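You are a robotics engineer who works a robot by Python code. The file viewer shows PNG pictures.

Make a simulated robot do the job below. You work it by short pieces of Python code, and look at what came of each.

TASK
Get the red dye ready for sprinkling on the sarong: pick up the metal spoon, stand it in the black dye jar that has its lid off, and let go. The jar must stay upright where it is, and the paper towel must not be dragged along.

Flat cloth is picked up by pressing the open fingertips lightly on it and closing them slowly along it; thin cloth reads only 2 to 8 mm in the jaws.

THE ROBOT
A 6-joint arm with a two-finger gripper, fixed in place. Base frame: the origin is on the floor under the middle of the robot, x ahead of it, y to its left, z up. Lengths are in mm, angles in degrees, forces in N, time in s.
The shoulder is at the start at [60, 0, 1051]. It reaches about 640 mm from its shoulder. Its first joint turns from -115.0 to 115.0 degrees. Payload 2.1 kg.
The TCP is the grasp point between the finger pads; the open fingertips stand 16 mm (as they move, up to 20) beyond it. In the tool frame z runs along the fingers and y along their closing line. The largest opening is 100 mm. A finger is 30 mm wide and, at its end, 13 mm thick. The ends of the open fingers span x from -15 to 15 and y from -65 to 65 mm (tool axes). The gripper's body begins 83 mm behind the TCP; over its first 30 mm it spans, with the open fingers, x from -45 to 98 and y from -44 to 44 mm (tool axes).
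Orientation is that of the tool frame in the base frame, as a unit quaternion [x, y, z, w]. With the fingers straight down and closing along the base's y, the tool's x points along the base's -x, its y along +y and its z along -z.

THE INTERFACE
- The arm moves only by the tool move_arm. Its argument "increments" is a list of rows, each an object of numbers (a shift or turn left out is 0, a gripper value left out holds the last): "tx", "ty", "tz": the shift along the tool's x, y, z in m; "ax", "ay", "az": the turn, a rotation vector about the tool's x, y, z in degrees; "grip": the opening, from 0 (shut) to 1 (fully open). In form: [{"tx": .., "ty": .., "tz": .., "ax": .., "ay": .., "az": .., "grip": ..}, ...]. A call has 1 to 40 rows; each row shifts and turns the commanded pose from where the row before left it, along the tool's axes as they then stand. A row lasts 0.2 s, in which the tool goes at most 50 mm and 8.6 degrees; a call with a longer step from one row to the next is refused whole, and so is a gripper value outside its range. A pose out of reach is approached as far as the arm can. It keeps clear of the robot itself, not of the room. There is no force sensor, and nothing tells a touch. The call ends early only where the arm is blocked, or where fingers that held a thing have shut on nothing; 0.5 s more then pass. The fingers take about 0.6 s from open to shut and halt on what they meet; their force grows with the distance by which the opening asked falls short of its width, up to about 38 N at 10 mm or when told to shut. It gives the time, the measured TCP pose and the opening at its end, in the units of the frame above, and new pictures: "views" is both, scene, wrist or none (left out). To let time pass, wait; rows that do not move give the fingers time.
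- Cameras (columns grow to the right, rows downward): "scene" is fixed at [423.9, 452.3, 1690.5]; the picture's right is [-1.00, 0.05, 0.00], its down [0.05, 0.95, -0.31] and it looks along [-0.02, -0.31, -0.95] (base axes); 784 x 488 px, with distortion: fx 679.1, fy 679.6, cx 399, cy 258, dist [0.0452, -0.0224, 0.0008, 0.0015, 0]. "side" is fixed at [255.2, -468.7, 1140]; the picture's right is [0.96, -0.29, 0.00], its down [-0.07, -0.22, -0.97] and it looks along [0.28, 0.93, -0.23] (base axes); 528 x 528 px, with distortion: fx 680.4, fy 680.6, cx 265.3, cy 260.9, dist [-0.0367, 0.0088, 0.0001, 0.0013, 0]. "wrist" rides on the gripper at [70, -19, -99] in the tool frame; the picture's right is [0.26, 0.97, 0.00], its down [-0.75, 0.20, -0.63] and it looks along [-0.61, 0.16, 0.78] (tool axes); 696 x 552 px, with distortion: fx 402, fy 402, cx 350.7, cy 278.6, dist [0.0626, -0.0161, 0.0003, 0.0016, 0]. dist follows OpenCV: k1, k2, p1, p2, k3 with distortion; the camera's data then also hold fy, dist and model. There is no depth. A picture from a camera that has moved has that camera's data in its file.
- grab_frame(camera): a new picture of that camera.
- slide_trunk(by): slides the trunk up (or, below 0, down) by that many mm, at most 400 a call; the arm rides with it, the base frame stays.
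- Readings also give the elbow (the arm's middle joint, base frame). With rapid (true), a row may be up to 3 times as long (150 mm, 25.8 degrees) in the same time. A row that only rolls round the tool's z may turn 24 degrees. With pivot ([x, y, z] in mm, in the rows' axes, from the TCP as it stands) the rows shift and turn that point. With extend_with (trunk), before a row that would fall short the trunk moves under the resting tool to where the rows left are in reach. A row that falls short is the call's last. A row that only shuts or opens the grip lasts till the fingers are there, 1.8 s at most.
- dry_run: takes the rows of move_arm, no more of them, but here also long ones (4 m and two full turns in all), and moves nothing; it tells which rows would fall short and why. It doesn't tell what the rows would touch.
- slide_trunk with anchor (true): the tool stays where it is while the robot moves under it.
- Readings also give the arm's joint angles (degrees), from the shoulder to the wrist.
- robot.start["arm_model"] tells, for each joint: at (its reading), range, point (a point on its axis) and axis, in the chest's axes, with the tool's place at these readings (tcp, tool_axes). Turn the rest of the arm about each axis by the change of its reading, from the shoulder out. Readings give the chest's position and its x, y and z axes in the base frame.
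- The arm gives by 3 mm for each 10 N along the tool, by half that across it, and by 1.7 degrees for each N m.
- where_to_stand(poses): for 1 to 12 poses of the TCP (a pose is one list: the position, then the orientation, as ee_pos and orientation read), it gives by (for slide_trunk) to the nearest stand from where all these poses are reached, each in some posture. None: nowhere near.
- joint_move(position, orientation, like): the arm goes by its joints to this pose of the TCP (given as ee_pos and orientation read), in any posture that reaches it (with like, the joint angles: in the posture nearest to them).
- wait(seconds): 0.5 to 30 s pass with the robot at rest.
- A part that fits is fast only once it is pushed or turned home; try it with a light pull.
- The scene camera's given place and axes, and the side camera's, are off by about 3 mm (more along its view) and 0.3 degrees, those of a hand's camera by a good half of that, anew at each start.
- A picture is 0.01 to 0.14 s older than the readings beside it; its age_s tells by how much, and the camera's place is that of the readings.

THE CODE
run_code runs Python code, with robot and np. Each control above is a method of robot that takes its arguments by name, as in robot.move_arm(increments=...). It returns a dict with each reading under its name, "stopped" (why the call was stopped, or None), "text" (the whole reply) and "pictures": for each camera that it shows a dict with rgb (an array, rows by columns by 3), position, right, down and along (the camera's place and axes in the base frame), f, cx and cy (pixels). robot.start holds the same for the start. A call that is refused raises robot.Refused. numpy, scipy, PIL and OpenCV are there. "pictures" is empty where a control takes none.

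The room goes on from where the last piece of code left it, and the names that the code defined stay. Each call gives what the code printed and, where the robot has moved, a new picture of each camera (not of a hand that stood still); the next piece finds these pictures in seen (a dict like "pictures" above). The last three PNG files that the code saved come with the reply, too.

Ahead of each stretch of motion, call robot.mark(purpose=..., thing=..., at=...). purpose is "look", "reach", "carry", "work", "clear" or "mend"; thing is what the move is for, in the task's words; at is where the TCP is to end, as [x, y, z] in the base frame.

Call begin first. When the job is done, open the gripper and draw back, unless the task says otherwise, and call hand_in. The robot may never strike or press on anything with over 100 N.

Request:
begin()

```text
The code runs in /workdir/runs/start0.
t: 0.0
ee_pos: [231.1, 282.8, 1092.3]
orientation: [0.0, 1.0, 0.0, 0.0]
opening: 100.2
joint angles: [-58.6, 36.3, 0.0, 32.1, 0.0, 111.6, 58.6]
elbow: [138.5, 130.0, 1205.3]
trunk travel left (down, up): [-686.0, 304.0]
chest position: [-0.6, -0.0, 1050.6]
chest axes: [[1.0, 0.0004, 0.0], [-0.0004, 1.0, -0.0003], [0.0, 0.0003, 1.0]]
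at 0 s; pictures: scene, wrist, side
```

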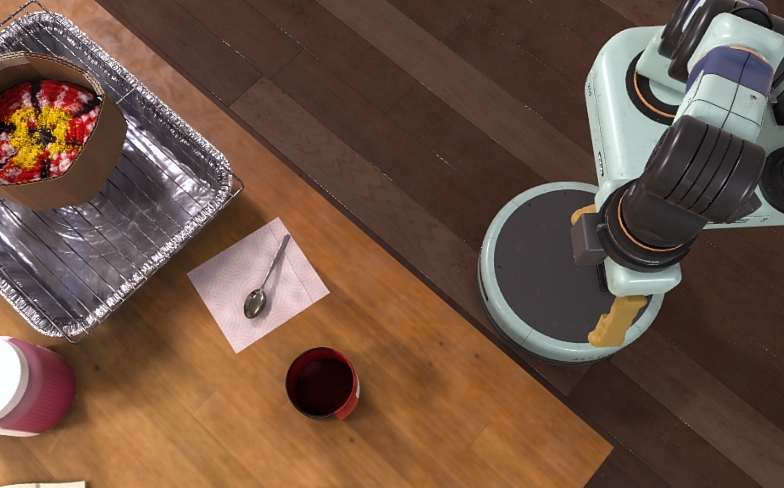

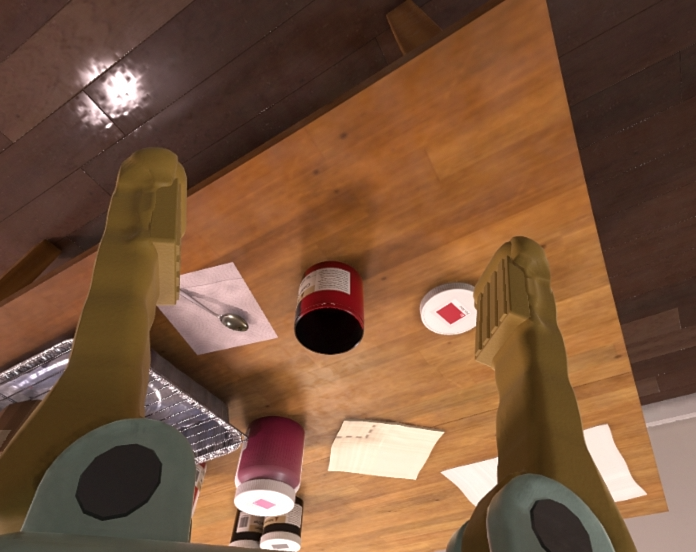

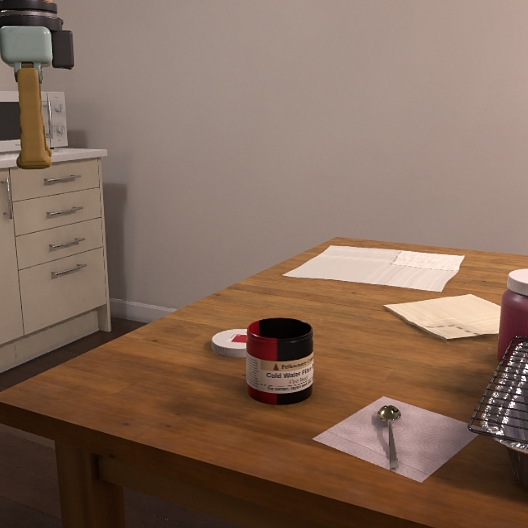

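```python
import cv2, json
from PIL import Image
S=robot.start
print({k:(v if k not in('pictures','text') else None) for k,v in S.items()})
P=S['pictures']
for k,p in P.items():
    print(k,{a:(b if a!='rgb' else b.shape) for a,b in p.items()})
def crop(p,x0,y0,x1,y1,s,name):
    im=Image.fromarray(p['rgb'] if isinstance(p,dict) else p).crop((x0,y0,x1,y1)).resize(((x1-x0)*s,(y1-y0)*s),Image.BICUBIC)
    im.save(name)
crop(P['scene'],170,200,380,440,4,'a.png')
crop(P['side'],230,300,490,500,4,'b.png')
crop(P['wrist'],150,240,380,380,4,'c.png')
```

```text
{'stopped': None, 'text': None, 't': 0.0, 'ee_pos': [231.1, 282.8, 1092.3], 'orientation': [0.0, 1.0, 0.0, 0.0], 'opening': 100.2, 'joint angles': [-58.6, 36.3, 0.0, 32.1, 0.0, 111.6, 58.6], 'elbow': [138.5, 130.0, 1205.3], 'trunk travel left (down, up)': [-686.0, 304.0], 'chest position': [-0.6, -0.0, 1050.6], 'chest axes': [[1.0, 0.0004, 0.0], [-0.0004, 1.0, -0.0003], [0.0, 0.0003, 1.0]], 'pictures': None, 'arm_model': {'at': [-58.64, 36.26, 0.0, 32.14, 0.0, 111.6, 58.61], 'range': [[-112.0, 112.0], [-18.0, 155.0], [0.0, 0.0], [2.0, 147.0], [-164.0, 164.0], [-115.0, 115.0], [-172.0, 172.0]], 'point': [[60.0, -0.3, -100.0], [60.0, -0.3, 0.0], [80.2, 32.8, 52.9], [139.8, 130.6, 158.4], [165.3, 172.4, 210.1], [231.6, 281.2, 260.6], [231.6, 281.2, 190.6]], 'axis': [[0.0, 0.0003, -1.0], [-0.8539, 0.5204, 0.0001], [0.0, 0.0, 0.0], [-0.8539, 0.5204, 0.0001], [0.4838, 0.7938, 0.3684], [-0.8539, 0.5204, 0.0001], [0.0001, 0.0003, -1.0]], 'slides': [False, False, False, False, False, False, False], 'tcp': [231.6, 281.3, 40.6], 'tool_axes': [[-1.0, -0.0005, -0.0001], [-0.0005, 1.0, 0.0003], [0.0001, 0.0003, -1.0]]}}
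scene {'position': array([ 423.9,  452.3, 1690.5]), 'right': array([-0.9985,  0.0539,  0.    ]), 'down': array([ 0.0512,  0.9484, -0.3128]), 'along': array([-0.0169, -0.3124, -0.9498]), 'f': 679.1, 'cx': 399.0, 'cy': 258.0, 'fy': 679.6, 'dist': array([ 0.0452, -0.0224,  0.0008,  0.0015,  0.    ]), 'model': 'radial', 'age_s': 0.096, 'rgb': (488, 784, 3)}
wrist {'position': array([ 162.2,  263.5, 1190.8]), 'right': array([-2.590e-01,  9.658e-01,  3.000e-04]), 'down': array([0.7499, 0.2009, 0.6302]), 'along': array([ 0.6087,  0.1635, -0.7764]), 'f': 402.0, 'cx': 350.7, 'cy': 278.6, 'fy': 402.0, 'dist': array([ 0.0626, -0.0161,  0.0003,  0.0016,  0.    ]), 'model': 'radial', 'age_s': 0.113, 'rgb': (552, 696, 3)}
side {'position': array([ 255.2, -468.7, 1140. ]), 'right': array([ 0.9575, -0.2886,  0.    ]), 'down': array([-0.0674, -0.2237, -0.9723]), 'along': array([ 0.2806,  0.931 , -0.2337]), 'f': 680.4, 'cx': 265.3, 'cy': 260.9, 'fy': 680.6, 'dist': array([-0.0367,  0.0088,  0.0001,  0.0013,  0.    ]), 'model': 'radial', 'age_s': 0.117, 'rgb': (528, 528, 3)}
at 0 s; pictures: a.png, b.png, c.png
```

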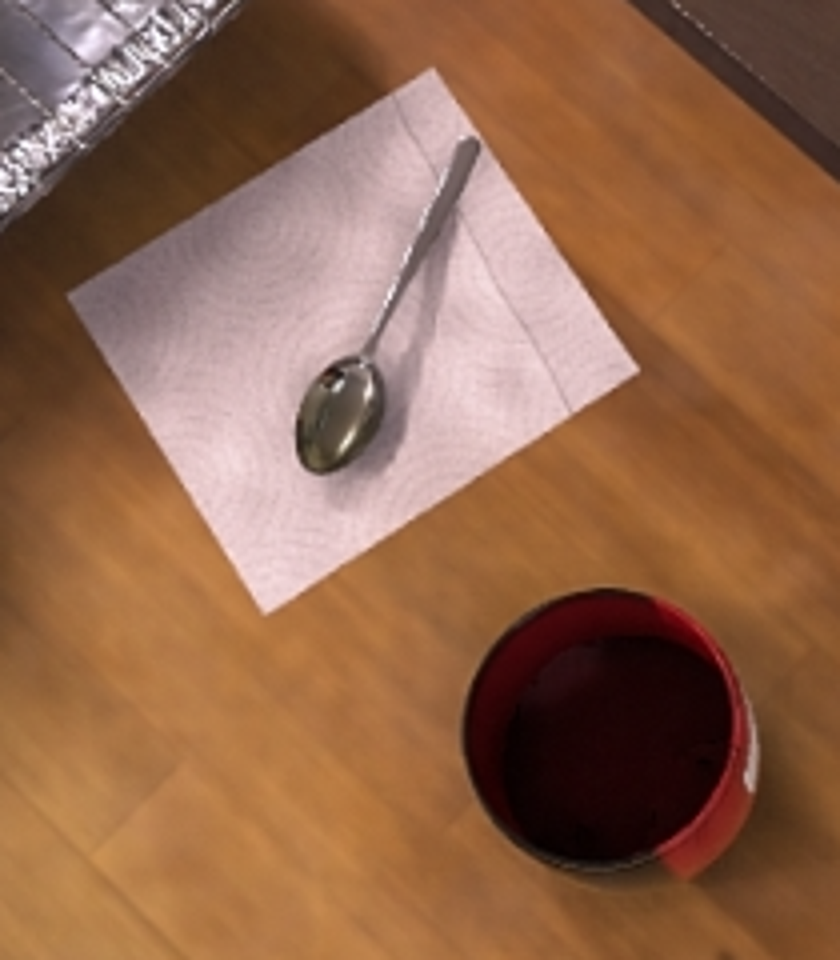

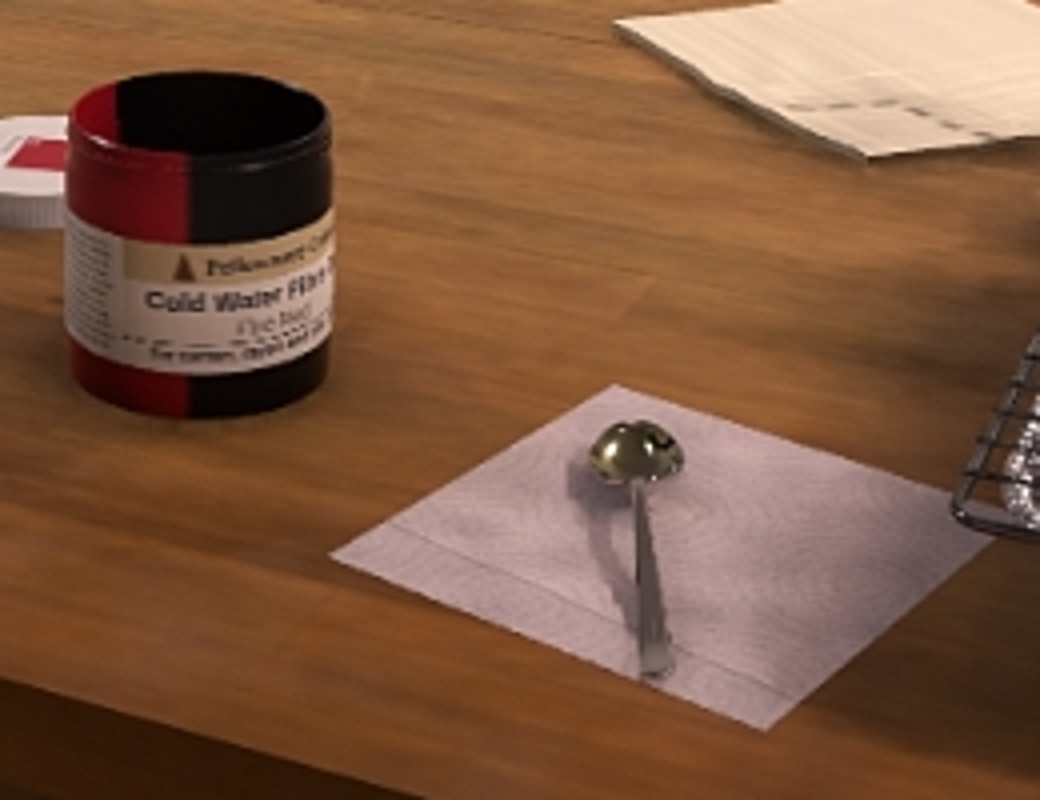

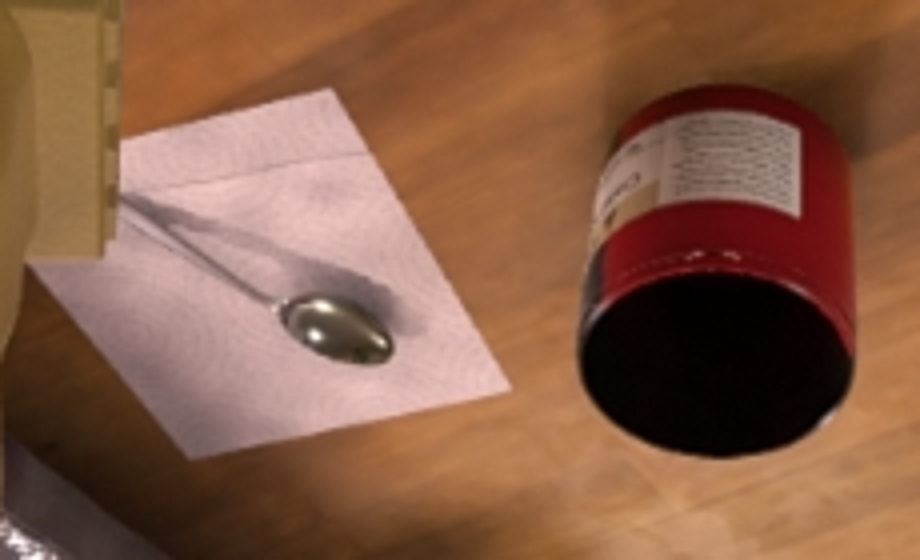

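```python
from scipy.spatial.transform import Rotation as Rot
from scipy.optimize import least_squares
def K(p): return np.array([[p['f'],0,p['cx']],[0,p.get('fy',p['f']),p['cy']],[0,0,1.]])
def RC(p):
    M=np.array([p['right'],p['down'],p['along']],float); u,s,v=np.linalg.svd(M); return u@v
def ray(p,uv):
    n=cv2.undistortPoints(np.array([[uv]],float),K(p),np.array(p['dist']))[0,0]
    d=RC(p).T@np.array([n[0],n[1],1.]); return np.array(p['position'],float),d/np.linalg.norm(d)
def proj(p,X):
    X=np.atleast_2d(np.array(X,float)); c=(X-p['position'])@RC(p).T
    return cv2.projectPoints(c,np.zeros(3),np.zeros(3),K(p),np.array(p['dist']))[0][:,0]
def tri(obs):
    A=np.zeros((3,3));b=np.zeros(3);rs=[ray(p,uv) for p,uv in obs]
    for o,d in rs:
        M=np.eye(3)-np.outer(d,d);A+=M;b+=M@o
    X=np.linalg.solve(A,b)
    return X.round(1),[round(float(np.linalg.norm(np.cross(X-o,d))),1) for o,d in rs]
def onz(p,uv,z):
    o,d=ray(p,uv); return o+d*(z-o[2])/d[2]
sc,sd,wr=P['scene'],P['side'],P['wrist']
a=lambda x,y:(170+x/4-.5,200+y/4-.5)
b=lambda x,y:(230+x/4-.5,300+y/4-.5)
c=lambda x,y:(150+x/4-.5,240+y/4-.5)
print('A',tri([(sc,a(433,67)),(sd,b(767,731))]))
print('B',tri([(sc,a(640,371)),(sd,b(329,555)),(wr,c(331,88))]),tri([(sc,a(640,371)),(sd,b(329,555))]))
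print('C',tri([(sc,a(266,615)),(sd,b(615,383)),(wr,c(512,388))]),tri([(sc,a(266,615)),(sd,b(615,383))]))
print('D',tri([(sc,a(67,294)),(wr,c(190,459))]))
print('handle end',tri([(sc,a(472,138)),(sd,b(657,680))]))
print('neck',tri([(sc,a(365,357)),(sd,b(638,484)),(wr,c(280,307))]))
print('tip',tri([(sc,a(314,472)),(sd,b(634,420)),(wr,c(393,354))]))
crop(P['scene'],230,220,310,330,9,'a.png')
crop(P['side'],360,390,420,480,10,'b.png')
crop(P['side'],235,305,325,415,9,'c.png')
```

```text
A (array([582.2,  72.9, 762.6]), [0.7, 0.7])
B (array([509.6, 193.6, 762.1]), [1.5, 0.9, 1.7]) (array([509.1, 192.3, 762. ]), [0.7, 0.7])
C (array([638.7, 273. , 762.6]), [1.0, 0.7, 1.1]) (array([638.5, 272.1, 762.8]), [0.5, 0.5])
D (array([710.3, 155.3, 764.7]), [1.4, 1.4])
handle end (array([567.2, 102. , 763.4]), [0.1, 0.1])
neck (array([603.6, 186.4, 774.1]), [0.9, 0.7, 1.3])
tip (array([621.3, 226.8, 772.6]), [1.6, 1.2, 1.8])
at 0 s; pictures: a.png, b.png, c.png
```

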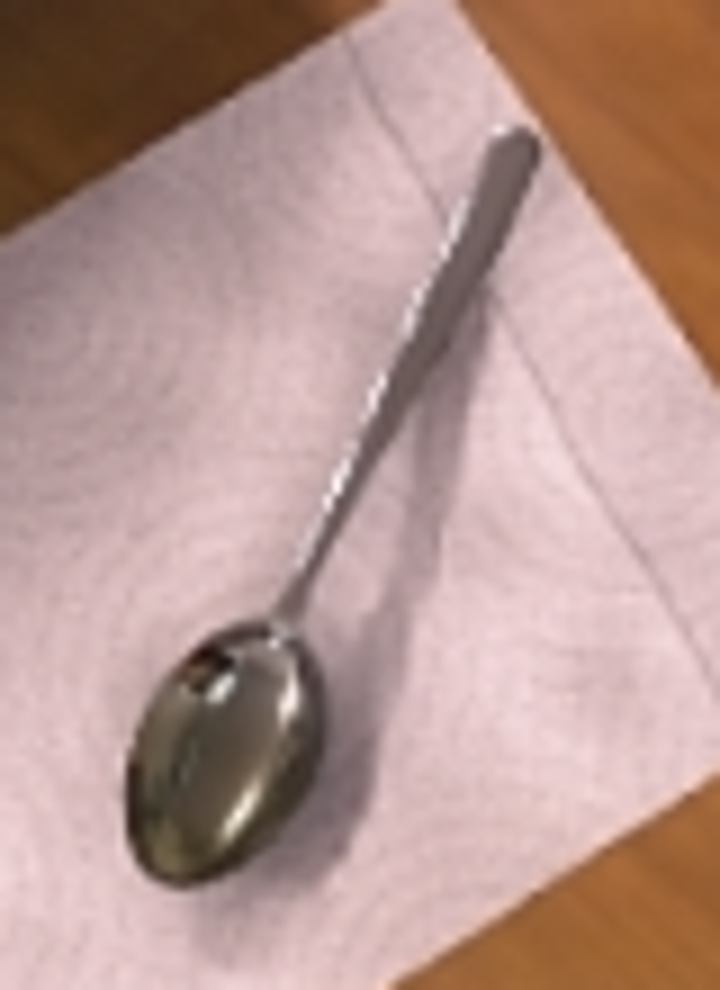

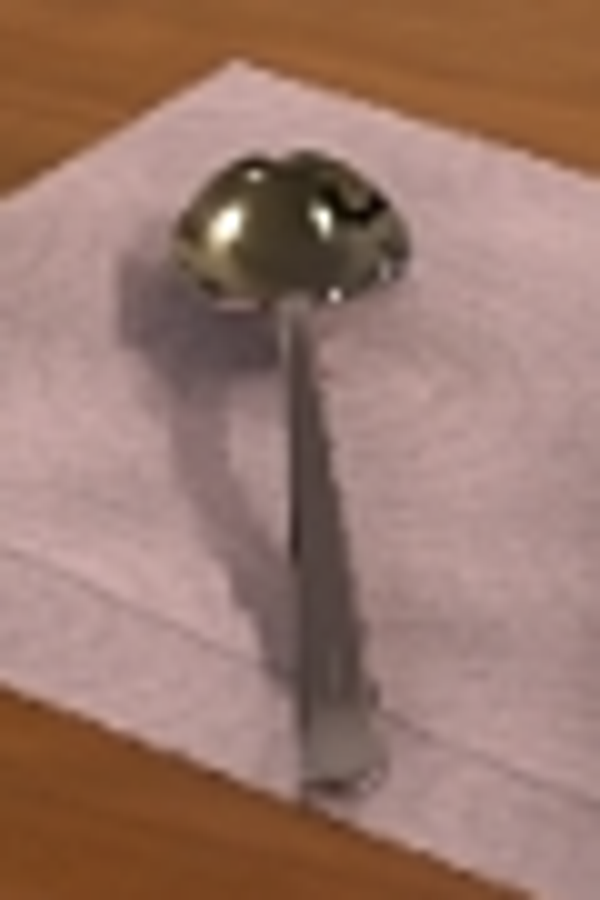

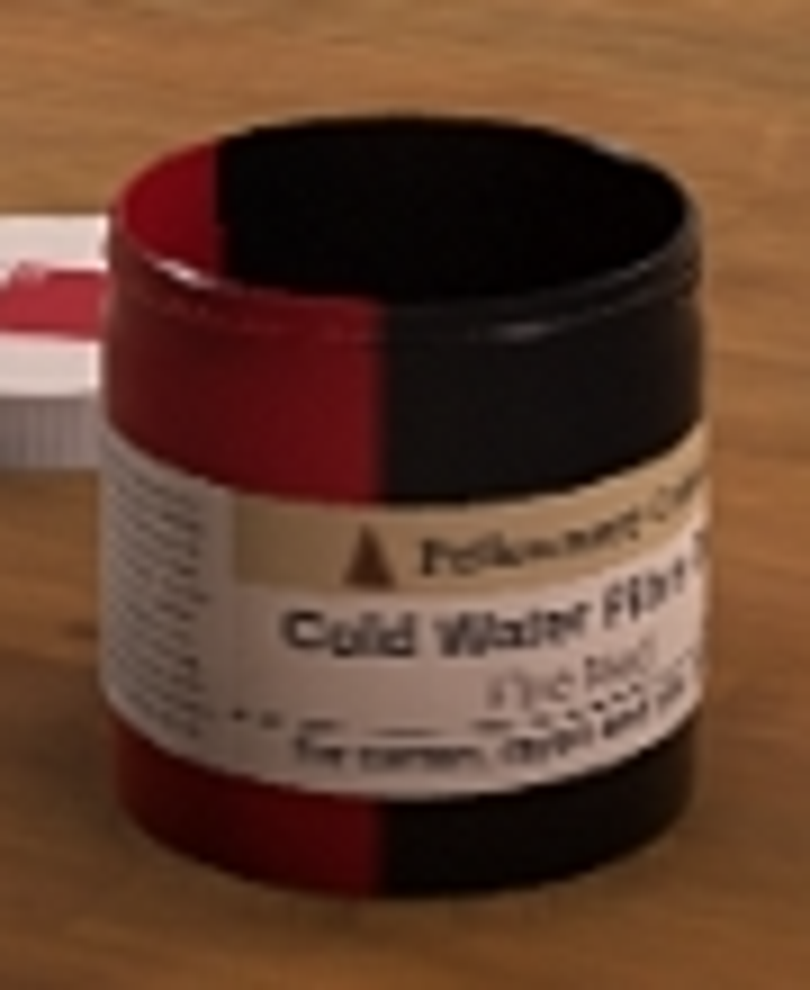

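```python
a9=lambda x,y:(230+x/9-.5,220+y/9-.5)
b10=lambda x,y:(360+x/10-.5,390+y/10-.5)
c9=lambda x,y:(235+x/9-.5,305+y/9-.5)
rim=[(sc,a(*q)) for q in [(462,735),(480,665),(530,612),(605,588),(660,598),(715,645),(745,720),(725,800),(665,855),(600,872),(530,852),(480,797)]]
rim+=[(sd,c9(*q)) for q in [(108,220),(218,138),(400,114),(600,142),(702,215),(600,288),(400,308),(200,285)]]
rim+=[(wr,c(*q)) for q in [(580,355),(715,461),(855,375),(712,270),(640,438),(810,438)]]
def res(x):
    return [np.linalg.norm(onz(p,uv,x[2])[:2]-x[:2])-x[3] for p,uv in rim]
r=least_squares(res,[520,320,850,42]);print(r.x,np.round(r.fun,1))
J=r.x
for q in [(120,800),(400,898),(690,790),(250,878),(560,872)]:
    X=onz(sd,c9(*q),762);print(X.round(1),np.linalg.norm(X[:2]-J[:2]))
# inner level
inn=[a(*q) for q in [(505,750),(520,690),(560,652),(620,636),(680,645),(715,670),(510,800)]]
for z in range(760,850,10):
    print(z,[round(float(np.linalg.norm(onz(sc,uv,z)[:2]-J[:2])),1) for uv in inn])
# handle profile: intersect side rays with scene plane
o,d1=ray(sc,a9(520,130));_,d2=ray(sc,a9(285,620));n=np.cross(d1,d2)
for q in [(343,785),(340,720),(332,640),(322,560),(313,480),(305,400),(296,340),(293,305)]:
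    o2,d=ray(sd,b10(*q));print(q,(o2+d*((o-o2)@n)/(d@n)).round(1))
for q in [(490,145),(538,160),(445,240),(492,262),(375,385),(408,402),(305,540),(325,552),(140,715),(310,780)]:
    print(q,onz(sc,a9(*q),770).round(1))
```

```text
[515.10515482 330.01410975 849.20714919  42.85391436] [-0.6 -0.2  0.1  0.8  1.1  0.3  1.7  1.5  0.3 -0.2 -1.1 -1.7  0.2 -1.4
 -0.2 -1.   0.1  0.6 -0.4  1.3 -1.8  2.9  0.2 -4.5 -0.1  2.2]
[472.1 330.5 762. ] 43.05615766083556
[501.2 287.6 762. ] 44.63493601252423
[553.  309.8 762. ] 42.95765259643988
[482.8 299.9 762. ] 44.175663157573055
[525.6 289.1 762. ] 42.23843906675149
760 [42.6, 46.0, 46.0, 44.3, 44.0, 42.9, 41.3]
770 [41.0, 43.9, 43.9, 42.5, 42.7, 42.2, 40.2]
780 [39.4, 41.9, 41.8, 40.7, 41.5, 41.6, 39.2]
790 [37.8, 39.8, 39.7, 38.9, 40.4, 41.1, 38.2]
800 [36.3, 37.8, 37.5, 37.1, 39.3, 40.6, 37.3]
810 [34.8, 35.7, 35.4, 35.4, 38.3, 40.2, 36.5]
820 [33.3, 33.7, 33.3, 33.7, 37.4, 39.8, 35.7]
830 [32.0, 31.7, 31.2, 32.1, 36.5, 39.5, 35.1]
840 [30.7, 29.7, 29.1, 30.5, 35.7, 39.4, 34.5]
(343, 785) [566.6 101.2 765.6]
(340, 720) [573.3 115.  764.4]
(332, 640) [579.4 128.9 765.4]
(322, 560) [584.5 141.5 767.6]
(313, 480) [590.4 155.4 769.2]
(305, 400) [597.2 171.  770.4]
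(296, 340) [600.5 179.9 773.1]
(293, 305) [603.9 187.6 773.3]
(490, 145) [571.4 106.7 770. ]
(538, 160) [563.7 109.7 770. ]
(445, 240) [578.5 122.4 770. ]
(492, 262) [571.1 126.5 770. ]
(375, 385) [589.5 146.1 770. ]
(408, 402) [584.3 149.2 770. ]
(305, 540) [600.3 171.1 770. ]
(325, 552) [597.2 173.2 770. ]
(140, 715) [625.6 198.  770. ]
(310, 780) [599.2 209.8 770. ]
at 0 s; pictures: none, as the robot has not moved
```

```python
crop(sd,0,20,90,180,6,'a.png')
crop(sc,560,190,690,360,6,'b.png')
im=Image.new('RGB',(1200,1100))
im.paste(Image.fromarray(wr['rgb']).crop((90,135,210,355)).resize((600,1100),Image.BICUBIC),(0,0))
im.paste(Image.fromarray(wr['rgb']).crop((455,215,575,435)).resize((600,1100),Image.BICUBIC),(600,0));im.save('c.png')
T0=np.array(S['ee_pos']);R0=Rot.from_quat(S['orientation']).as_matrix()
for q in [(15,-50,16),(-15,-50,16),(15,50,16),(-15,50,16),(0,-50,0),(0,50,0)]:
    X=T0+R0@np.array(q);print(q,proj(sd,X).round(1),proj(wr,X).round(1),proj(sc,X).round(1))
```

```text
(15, -50, 16) [[ 18.6 165.8]] [[198.5 146.3]] [[602.8 230.3]]
(-15, -50, 16) [[ 50.6 164.9]] [[196.4 232.3]] [[571.5 231.9]]
(15, 50, 16) [[ 23.2 157.5]] [[512.7 224.1]] [[619.2 332.7]]
(-15, 50, 16) [[ 51.2 156.7]] [[471.5 291.1]] [[586.3 334.4]]
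(0, -50, 0) [[ 33.5 148.8]] [[180.6 219.3]] [[591.6 225.1]]
(0, 50, 0) [[ 36.2 142.6]] [[504.3 289.6]] [[607.8 329.8]]
at 0 s; pictures: a.png, b.png, c.png
```

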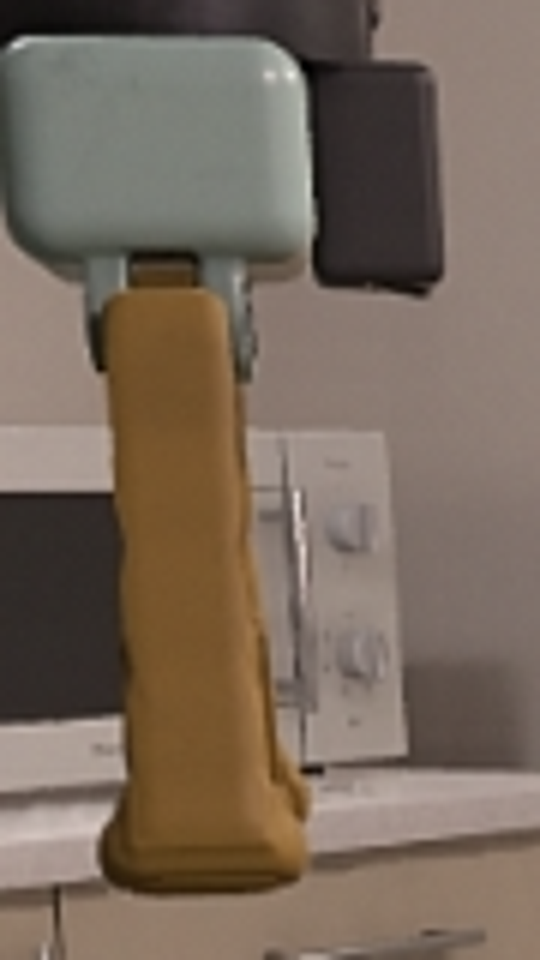

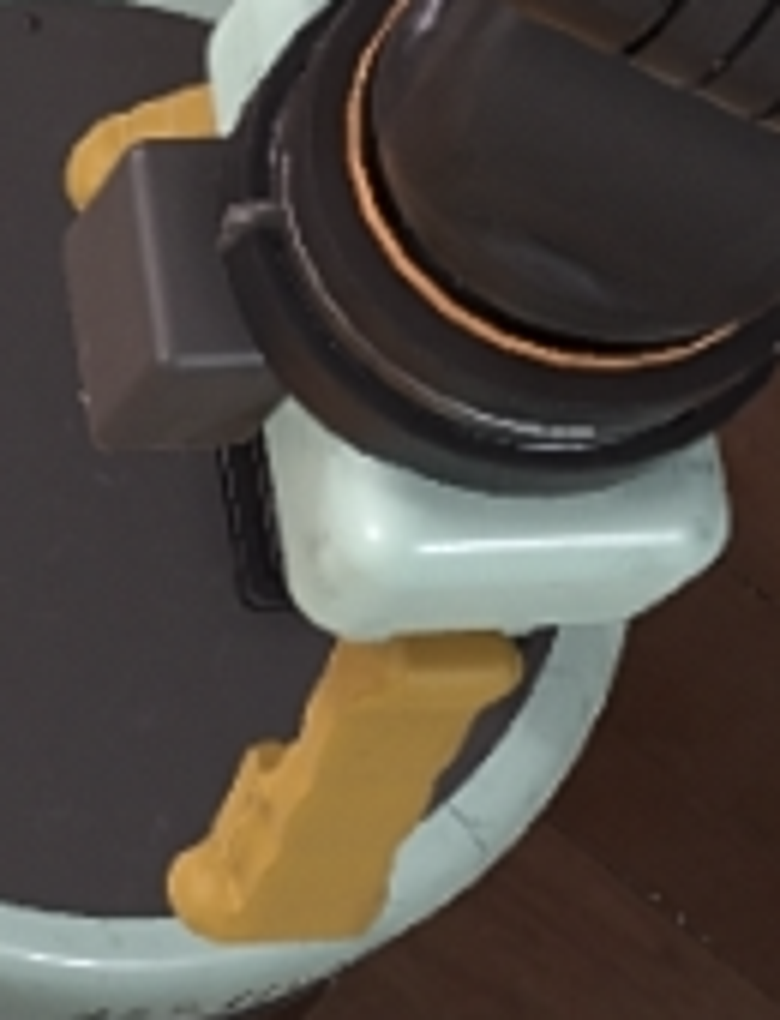

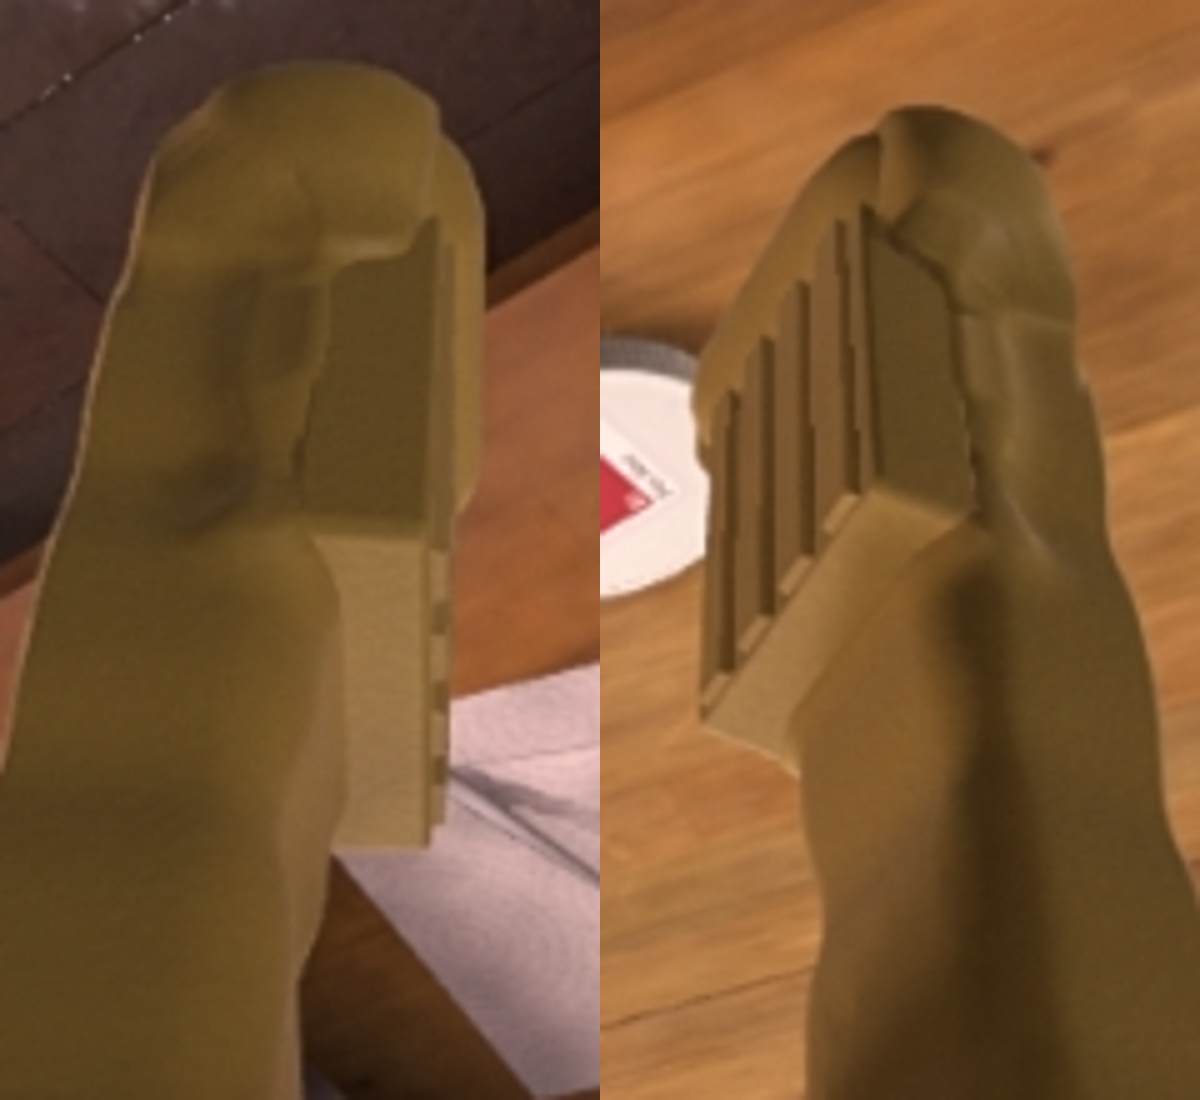

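```python
AM=S['arm_model']
def fk(q,zc=1050.6):
    R=np.eye(3);t=np.zeros(3);pts=[]
    for i in range(7):
        ax=np.array(AM['axis'][i]);p=np.array(AM['point'][i]);pts.append(R@p+t)
        if np.linalg.norm(ax)<.5: continue
        Ri=Rot.from_rotvec(ax/np.linalg.norm(ax)*np.radians(q[i]-AM['at'][i])).as_matrix()
        t=t+R@(p-Ri@p);R=R@Ri
    off=np.array([-.6,0,zc])
    return R@np.array(AM['tcp'])+t+off,R@np.array(AM['tool_axes']).T,np.array(pts)+off
idx=[0,1,3,4,5,6]
def ik(T,R,zc,q0):
    def f(x):
        q=np.zeros(7);q[idx]=x;t,r,_=fk(q,zc)
        return np.r_[t-T,300*Rot.from_matrix(r.T@R).as_rotvec()]
    lo=np.array([-112,-18,16.5,-400,-115,-400.]);hi=np.array([112,155,147,400,115,400.])
    r=least_squares(f,np.clip(np.array(q0,float)[idx],lo+.1,hi-.1),bounds=(lo,hi));q=np.zeros(7);q[idx]=r.x
    return q.round(1),round(float(np.linalg.norm(r.fun)),1)
def ori(h,th,roll=0):
    # fingers lean th from straight down toward heading h; roll 0: camera underneath, 180: camera on top
    h,t=np.radians(h),np.radians(th)
    z=np.array([np.sin(t)*np.cos(h),np.sin(t)*np.sin(h),-np.cos(t)]);y=np.array([-np.sin(h),np.cos(h),0]);x=np.cross(y,z)
    return np.c_[x,y,z]@Rot.from_euler('z',roll,degrees=True).as_matrix()
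def pose(T,R): return [float(v) for v in np.r_[T,Rot.from_matrix(R).as_quat()]]
E=np.array([567.,102,762.4]);u=np.array([.398,.917,0])
for th,h in [(55,56),(60,57),(60,59),(60,60),(63,59),(63,61),(65,61)]:
    R=ori(h,th,180);G=E+u*50+[0,0,6];T=G-R@np.array([-10,0,14])
    W=T-220*R[:,2]
    print(th,h,T.round(),'wrist r',np.hypot(W[0]-59.4,W[1]).round(1),W[2].round(),ik(T,R,W[2],[0,80,0,30,-50,50,150]),robot.where_to_stand(poses=[pose(T,R)]).get('text'))
print([onz(sc,q,762).round() for q in [(80,0),(612,447)]])
```

```text
55 56 [584. 143. 785.] wrist r 423.6 911.0 (array([ 0.8, 78.8,  0. , 23.2, 55.7, 56. , 99.4]), 0.0) by: None
60 57 [583. 142. 784.] wrist r 420.2 894.0 (array([ 2.4, 74.5,  0. , 32.3, 64.8, 55.5, 89.6]), 0.0) by: None
60 59 [583. 142. 784.] wrist r 426.2 894.0 (array([ 2.8, 82.1,  0. , 16.5, 60.4, 61.2, 96.8]), 1.6) by: None
60 60 [583. 142. 784.] wrist r 429.3 894.0 (array([ 3. , 82.1,  0. , 16.5, 60.6, 61.9, 96.1]), 4.1) by: None
63 59 [583. 141. 784.] wrist r 423.3 884.0 (array([ 3.6, 78.3,  0. , 24.4, 65.9, 60. , 90.6]), 0.0) by: None
63 61 [583. 141. 784.] wrist r 429.7 884.0 (array([ 3.9, 82.1,  0. , 16.5, 64.1, 63.4, 93.6]), 4.4) by: None
65 61 [583. 140. 783.] wrist r 428.1 876.0 (array([ 4.4, 82.1,  0. , 16.5, 66.4, 63.8, 92.4]), 3.1) by: None
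[array([ 902., -322.,  762.]), array([143., 422., 762.])]
at 0 s; pictures: scene, wrist, side
```

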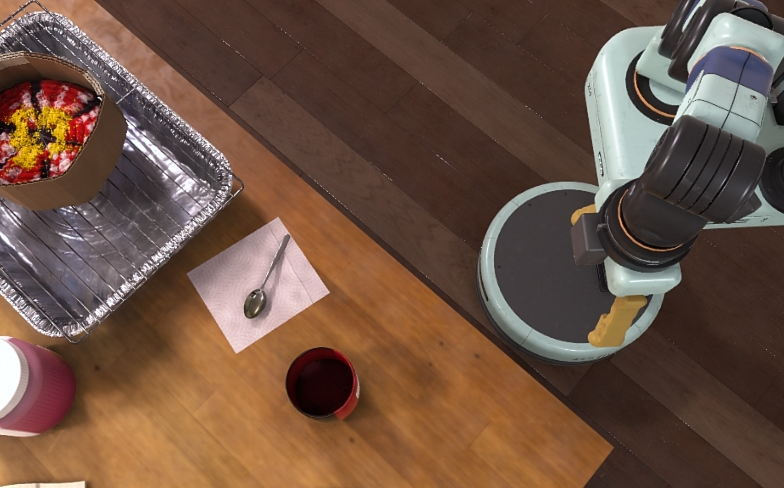

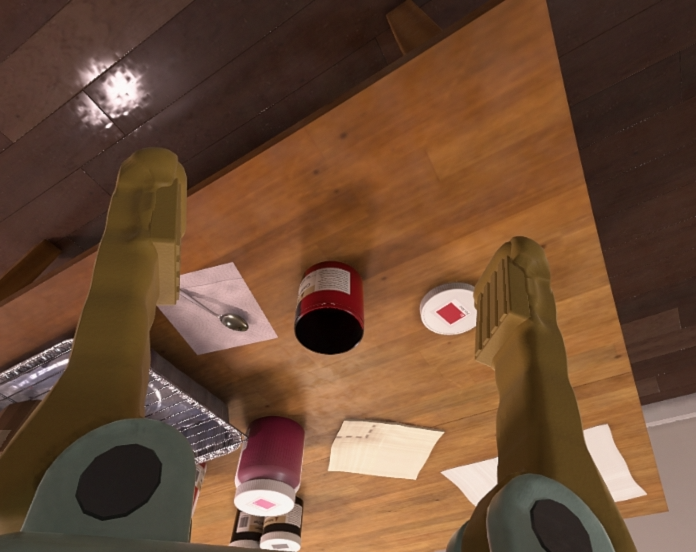

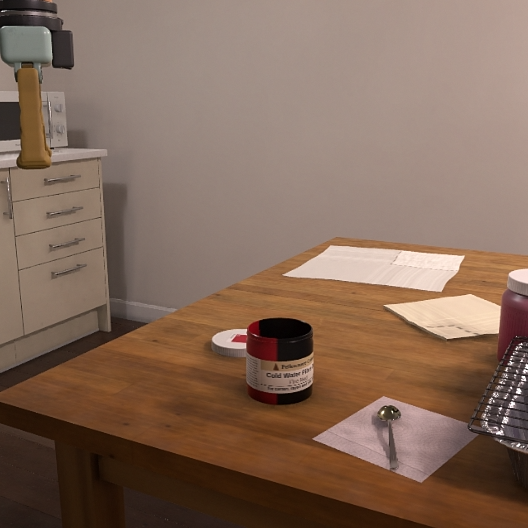

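```python
def row(Ta,Ra,Tb,Rb,g=None):
    t=Ra.T@(Tb-Ta)/1000;w=Rot.from_matrix(Ra.T@Rb).as_rotvec(degrees=True)
    r=dict(tx=float(t[0]),ty=float(t[1]),tz=float(t[2]),ax=float(w[0]),ay=float(w[1]),az=float(w[2]))
    if g is not None:r['grip']=float(g)
    return r
for th,h,ro in [(60,57,180),(60,55,180),(60,52,180),(60,48,180),(60,40,180),(45,48,0),(45,40,0),(45,20,0)]:
    R=ori(h,th,ro);G=E+u*50+[0,0,6];T=G-R@np.array([-10 if ro else 10,0,14])
    W=T-220*R[:,2]
    print(th,h,T.round(),'wrist r',np.hypot(W[0]-59.4,W[1]).round(1),W[2].round(),robot.where_to_stand(poses=[pose(T,R)]).get('text'))
    print('   ',robot.dry_run(increments=[row(T0,R0,T,R)])['text'])
for dz in [2,4,6,8,12]:
    print(dz,robot.dry_run(increments=[row(T0,R0,T0+[0,0,dz],R0)])['text'])
```

```text
60 57 [583. 142. 784.] wrist r 420.2 894.0 by: None
    would fall short: row 1 (row 1: the arm is stretched; short by 48.0 mm and 12.0 degrees; the last pose is in reach with the trunk moved by -100.0 mm; with extend_with the robot looks for a place from which the rows are in reach)
60 55 [583. 142. 784.] wrist r 414.4 894.0 by: None
    would fall short: row 1 (row 1: the arm is stretched; short by 37.0 mm and 9.0 degrees; the last pose is in reach with the trunk moved by -100.0 mm; with extend_with the robot looks for a place from which the rows are in reach)
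60 52 [583. 142. 784.] wrist r 405.9 894.0 by: None
    would fall short: row 1 (row 1: the arm is stretched; short by 21.0 mm and 6.0 degrees; the last pose is in reach with the trunk moved by -50.0 mm; with extend_with the robot looks for a place from which the rows are in reach)
60 48 [582. 143. 784.] wrist r 395.2 894.0 by: -100.0
    every row is in reach
60 40 [581. 143. 784.] wrist r 376.7 894.0 by: -100.0
    every row is in reach
45 48 [585. 146. 785.] wrist r 422.6 941.0 by: None
    would fall short: row 1 (row 1: the arm is stretched; short by 16.0 mm and 2.0 degrees; the last pose is in reach with the trunk moved by -100.0 mm; with extend_with the robot looks for a place from which the rows are in reach)
45 40 [585. 146. 785.] wrist r 408.8 941.0 by: None
    every row is in reach
45 20 [584. 147. 785.] wrist r 390.1 941.0 by: -100.0
    every row is in reach
2 every row is in reach
4 every row is in reach
6 every row is in reach
8 every row is in reach
12 would fall short: row 1 (row 1: joint 5 at its end (1 is at the shoulder); short by 7.0 mm and 0.0 degrees; the last pose is in reach with the trunk moved by 100.0 mm; with extend_with the robot looks for a place from which the rows are in reach)
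at 0 s; pictures: scene, wrist, side
```

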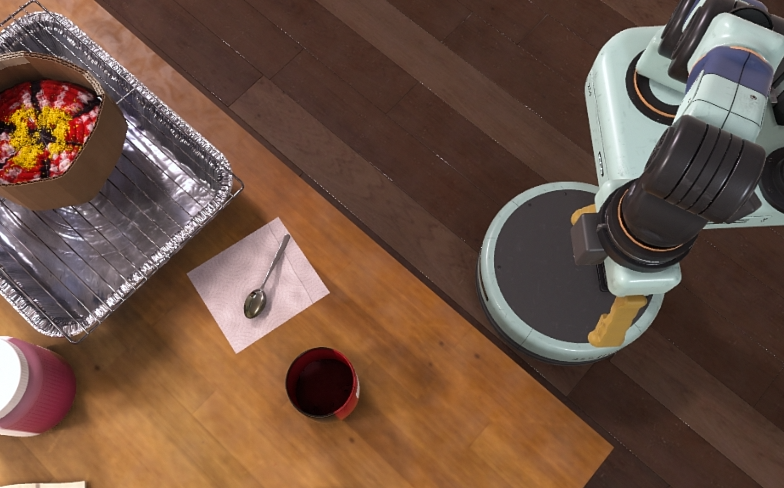

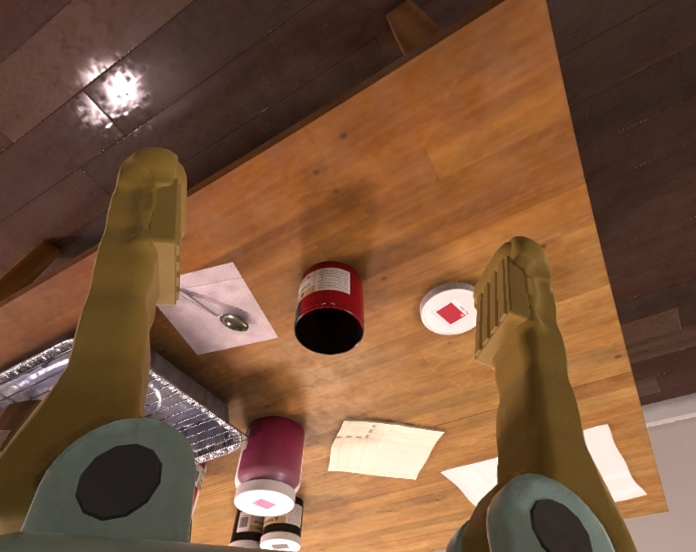

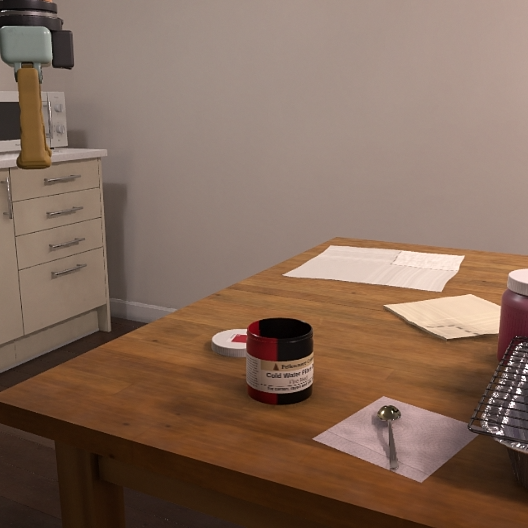

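```python
def avg(cam,n=8):
    ps=[robot.grab_frame(camera=cam)['pictures'][cam] for _ in range(n)]
    p=dict(ps[-1]);p['fl']=np.mean([q['rgb'].astype(float) for q in ps],0);p['rgb']=p['fl'].round().astype(np.uint8);return p
sc0,wr0,sd0=avg('scene'),avg('wrist'),avg('side')
def view(p,box,s,name,gam=1,curves=()):
    x0,y0,x1,y1=box;f=p.get('fl',p['rgb'].astype(float))[y0:y1,x0:x1]
    im=cv2.resize((255*(f/255)**gam).astype(np.float32),None,fx=s,fy=s,interpolation=cv2.INTER_CUBIC).clip(0,255).astype(np.uint8).copy()
    for X,col in curves:
        for q in proj(p,X): cv2.circle(im,(int(round((q[0]+.5-x0)*s)),int(round((q[1]+.5-y0)*s))),2,col,-1)
    Image.fromarray(im).save(name)
def circ(cx,cy,z,r,n=40):
    t=np.linspace(0,2*np.pi,n,endpoint=False);return np.c_[cx+r*np.cos(t),cy+r*np.sin(t),np.full(n,z)]
cv=[(circ(J[0],J[1],J[2],J[3]),(0,255,0))]
view(sc0,(280,340,368,428),10,'a.png',.45,cv)
view(wr0,(285,255,375,360),10,'b.png',.35,cv)
```

```text
at 0 s; pictures: a.png, b.png
```

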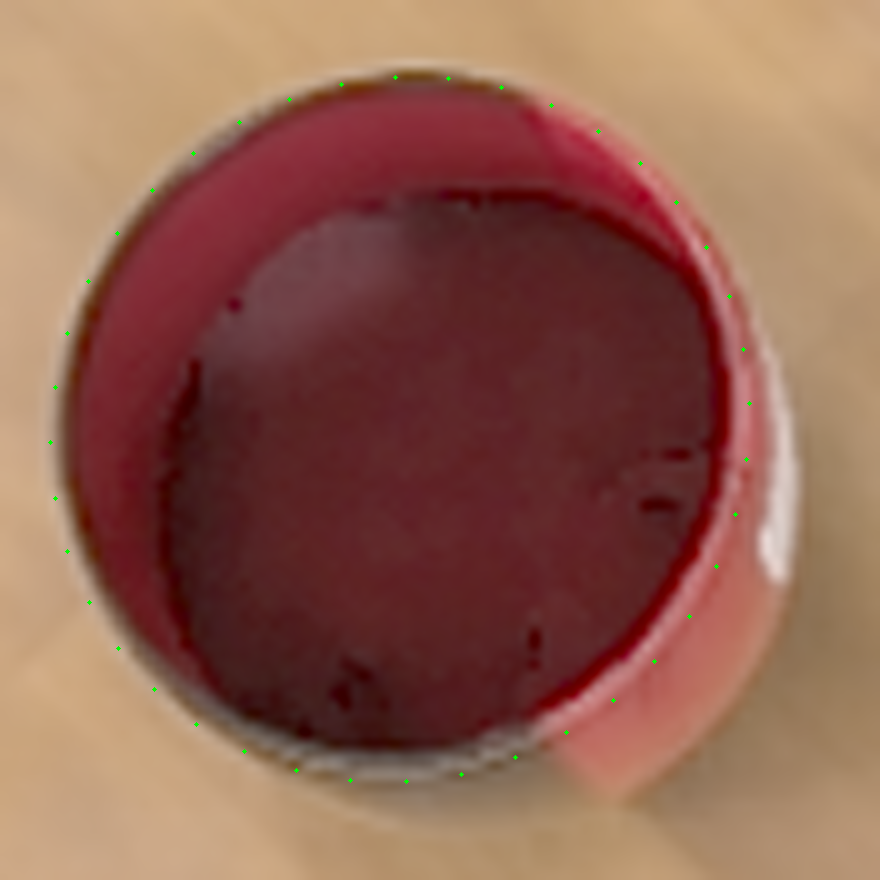

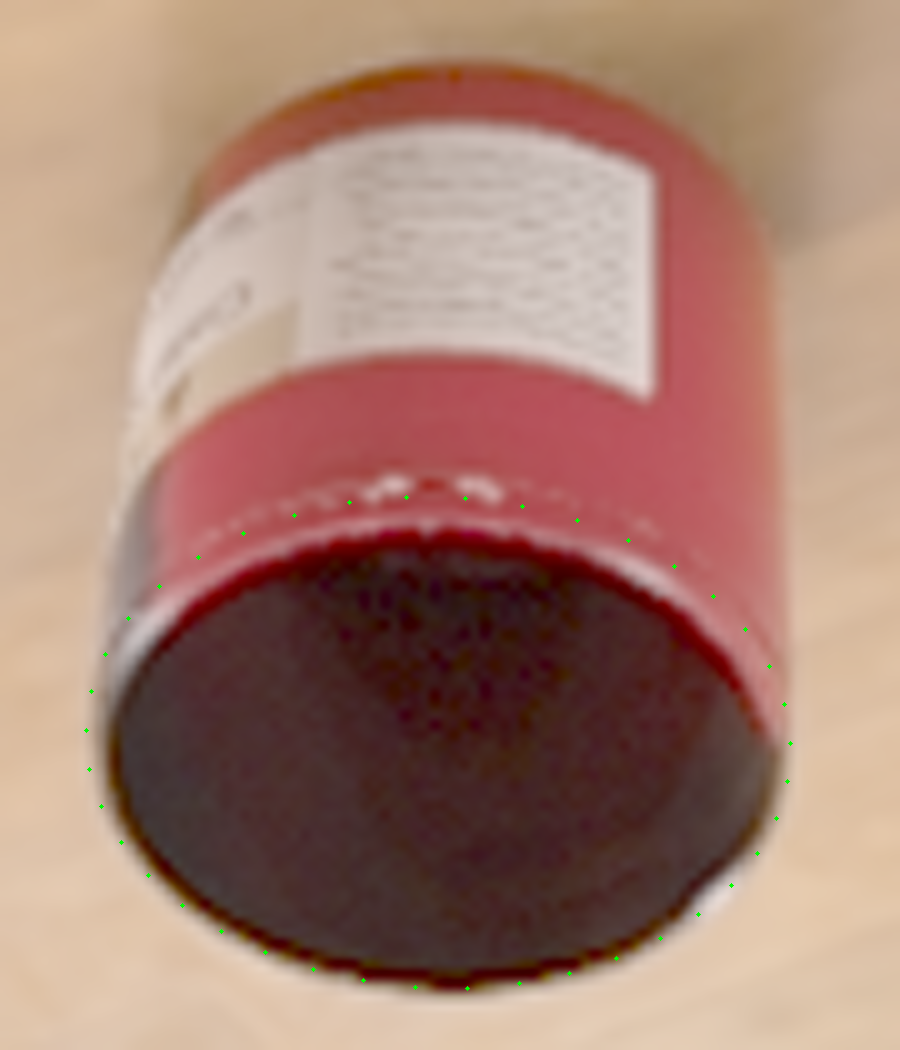

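```python
a10=lambda x,y:(280+x/10-.5,340+y/10-.5)
ir=[(76,430),(410,88),(729,400),(390,752),(175,195),(640,650),(175,672)]
r=least_squares(lambda x:[np.linalg.norm(onz(sc,a10(*q),849)[:2]-x[:2])-x[2] for q in ir],[515,330,40]);print(r.x,r.fun.round(1));Ji=r.x
fl=[(158,510),(480,188),(190,360),(270,250),(360,205),(600,205),(180,630)]
for z in range(765,805,5):print(z,[round(float(np.linalg.norm(onz(sc,a10(*q),z)[:2]-Ji[:2])),1) for q in fl])
o,d=ray(wr,(285+44-.5,255+53.5-.5))
for z in (849,790,780,770,762):print(z,np.linalg.norm((o+d*(z-o[2])/d[2])[:2]-Ji[:2]).round(1))
TH,H=58,56
Rg=ori(H,TH,180);G=E+u*52+[0,0,6];Tg=G-Rg@np.array([-10,0,14])
hd=np.array([np.cos(np.radians(H)),np.sin(np.radians(H)),0])
Tp=Tg-35*hd+[0,0,60]
zc=1050.6-145
print(Tg,ik(Tg,Rg,zc,[0,80,0,30,50,50,90]))
qp,e=ik(Tp,Rg,zc,[0,80,0,30,50,50,90]);print(Tp,qp,e)
q0=np.array(AM['at'])
for s in np.linspace(0,1,11):
    t,R,pts=fk(q0+(qp-q0)*s,zc);print(round(s,1),t.round(),pts[5].round(),np.hypot(*(t[:2]-J[:2])).round())
```

```text
[514.61174816 329.3158821   40.35676967] [-0.1  0.3 -0.4 -0.3 -0.1  0.5  0.2]
765 [42.3, 42.7, 43.6, 44.8, 43.8, 43.4, 41.9]
770 [41.6, 41.9, 42.6, 43.8, 42.8, 42.8, 41.5]
775 [40.9, 41.0, 41.6, 42.7, 41.7, 42.2, 41.0]
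780 [40.2, 40.1, 40.6, 41.6, 40.7, 41.6, 40.6]
785 [39.4, 39.3, 39.7, 40.6, 39.7, 41.0, 40.2]
790 [38.8, 38.5, 38.7, 39.5, 38.7, 40.4, 39.8]
795 [38.1, 37.6, 37.7, 38.4, 37.7, 39.9, 39.5]
800 [37.4, 36.8, 36.7, 37.4, 36.6, 39.3, 39.1]
849 36.0
790 19.7
780 29.2
770 38.6
762 46.2
[584.02015624 144.23433751 784.29935066] (array([ 1.4, 75.3,  0. , 31.9, 62.5, 53.6, 91.6]), 0.0)
[564.44840462 115.21802247 844.29935066] [ 5.6 58.3  0.  49.8 63.1 56.8 88.4] 0.0
0.0 [231. 281. 946.] [ 231.  281. 1166.] 288.0
0.1 [254. 289. 929.] [ 269.  270. 1148.] 264.0
0.2 [280. 294. 914.] [ 306.  253. 1129.] 238.0
0.3 [308. 295. 901.] [ 341.  231. 1109.] 210.0
0.4 [339. 293. 891.] [ 373.  203. 1089.] 179.0
0.5 [375. 285. 882.] [ 401.  170. 1068.] 148.0
0.6 [413. 270. 875.] [ 424.  133. 1047.] 119.0
0.7 [453. 246. 869.] [ 442.   93. 1026.] 104.0
0.8 [493. 213. 862.] [ 454.   50. 1004.] 119.0
0.9 [531. 169. 854.] [460.   5. 982.] 161.0
1.0 [564. 115. 844.] [460. -40. 961.] 220.0
at 0 s; pictures: none, as the robot has not moved
```

```python
def rows_of(path,Ta,Ra,grips=None):
    out=[]
    for i,(T,R) in enumerate(path):
        out.append(row(Ta,Ra,T,R,None if grips is None else grips[i]));Ta,Ra=T,R
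    return out
def stats(rows): return max(1000*np.linalg.norm([r['tx'],r['ty'],r['tz']]) for r in rows),max(np.linalg.norm([r['ax'],r['ay'],r['az']]) for r in rows)
def ease(n,k=.25):
    t=(np.arange(n)+.5)/n;v=np.minimum(1,np.minimum(t,1-t)/k);return np.cumsum(v)/v.sum()
def TR(r): return np.array(r['ee_pos']),Rot.from_quat(r['orientation']).as_matrix()
ss=ease(21,.2)
path=[fk(q0+(qp-q0)*s)[:2] for s in ss]
rows=rows_of(path,T0,R0,[1 if i<8 else .3 for i in range(len(ss))]);print(stats(rows))
d=robot.dry_run(increments=rows)['text'];print(d)
if 'every row' in d and stats(rows)[1]<8.6:
    robot.mark(purpose='reach',thing='metal spoon',at=[float(v) for v in Tg])
    r1=robot.move_arm(increments=rows);print(r1['text'],path[-1][0])
    w1=avg('wrist',6);sd1=avg('side',4);sc1=avg('scene',4)
```

```text
(np.float64(35.114004189051705), np.float64(9.217345785559628))
every row is in reach
at 0 s; pictures: scene, wrist, side
```

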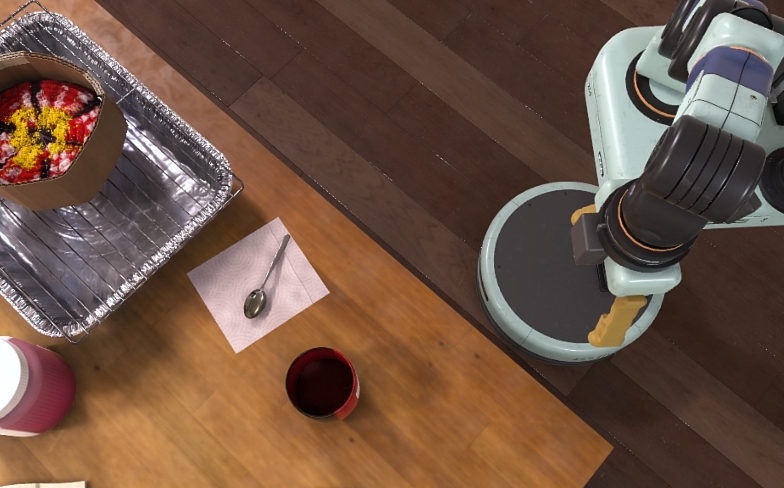

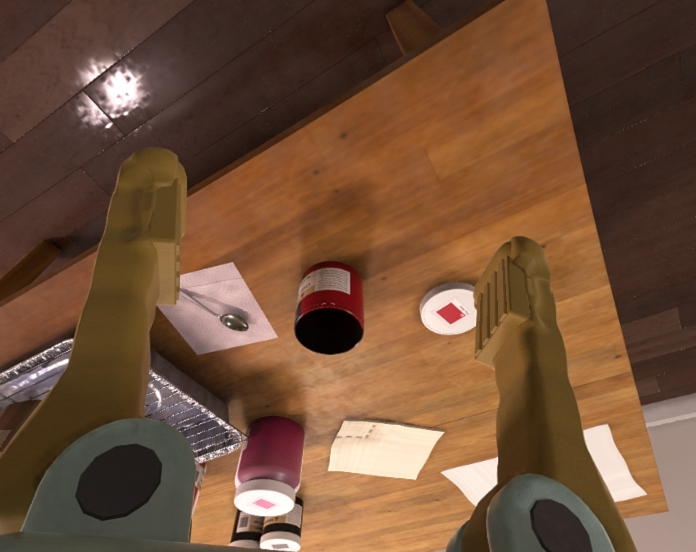

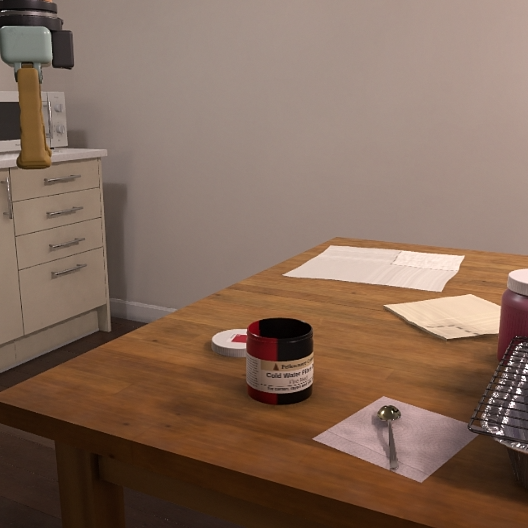

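```python
ss=ease(24,.2)
path=[fk(q0+(qp-q0)*s)[:2] for s in ss]
rows=rows_of(path,T0,R0,[1 if i<9 else .3 for i in range(len(ss))]);print(stats(rows))
robot.mark(purpose='reach',thing='metal spoon',at=[float(v) for v in Tg])
r1=robot.move_arm(increments=rows);print(r1['text'],path[-1][0])
w1=avg('wrist',6);sd1=avg('side',4);sc1=avg('scene',4)
```

```text
(np.float64(30.159192871175613), np.float64(8.02096001981628))
t: 5.3
ee_pos: [564.5, 114.6, 987.2]
orientation: [0.772, 0.411, 0.428, -0.229]
opening: 29.6
joint angles: [5.8, 58.4, 0.0, 50.4, 63.6, 56.7, 87.6]
elbow: [260.5, -19.6, 1136.5]
joints allow a turn about the tool's z of: [80.0, -260.0]
trunk travel left (down, up): [-686.0, 304.0]
chest position: [-0.5, -0.1, 1050.6]
chest axes: [[1.0, 0.0, -0.0001], [0.0, 1.0, -0.0002], [0.0001, 0.0002, 1.0]] [564.30135703 115.11850111 989.20899717]
at 5 s; pictures: scene, wrist, side
```

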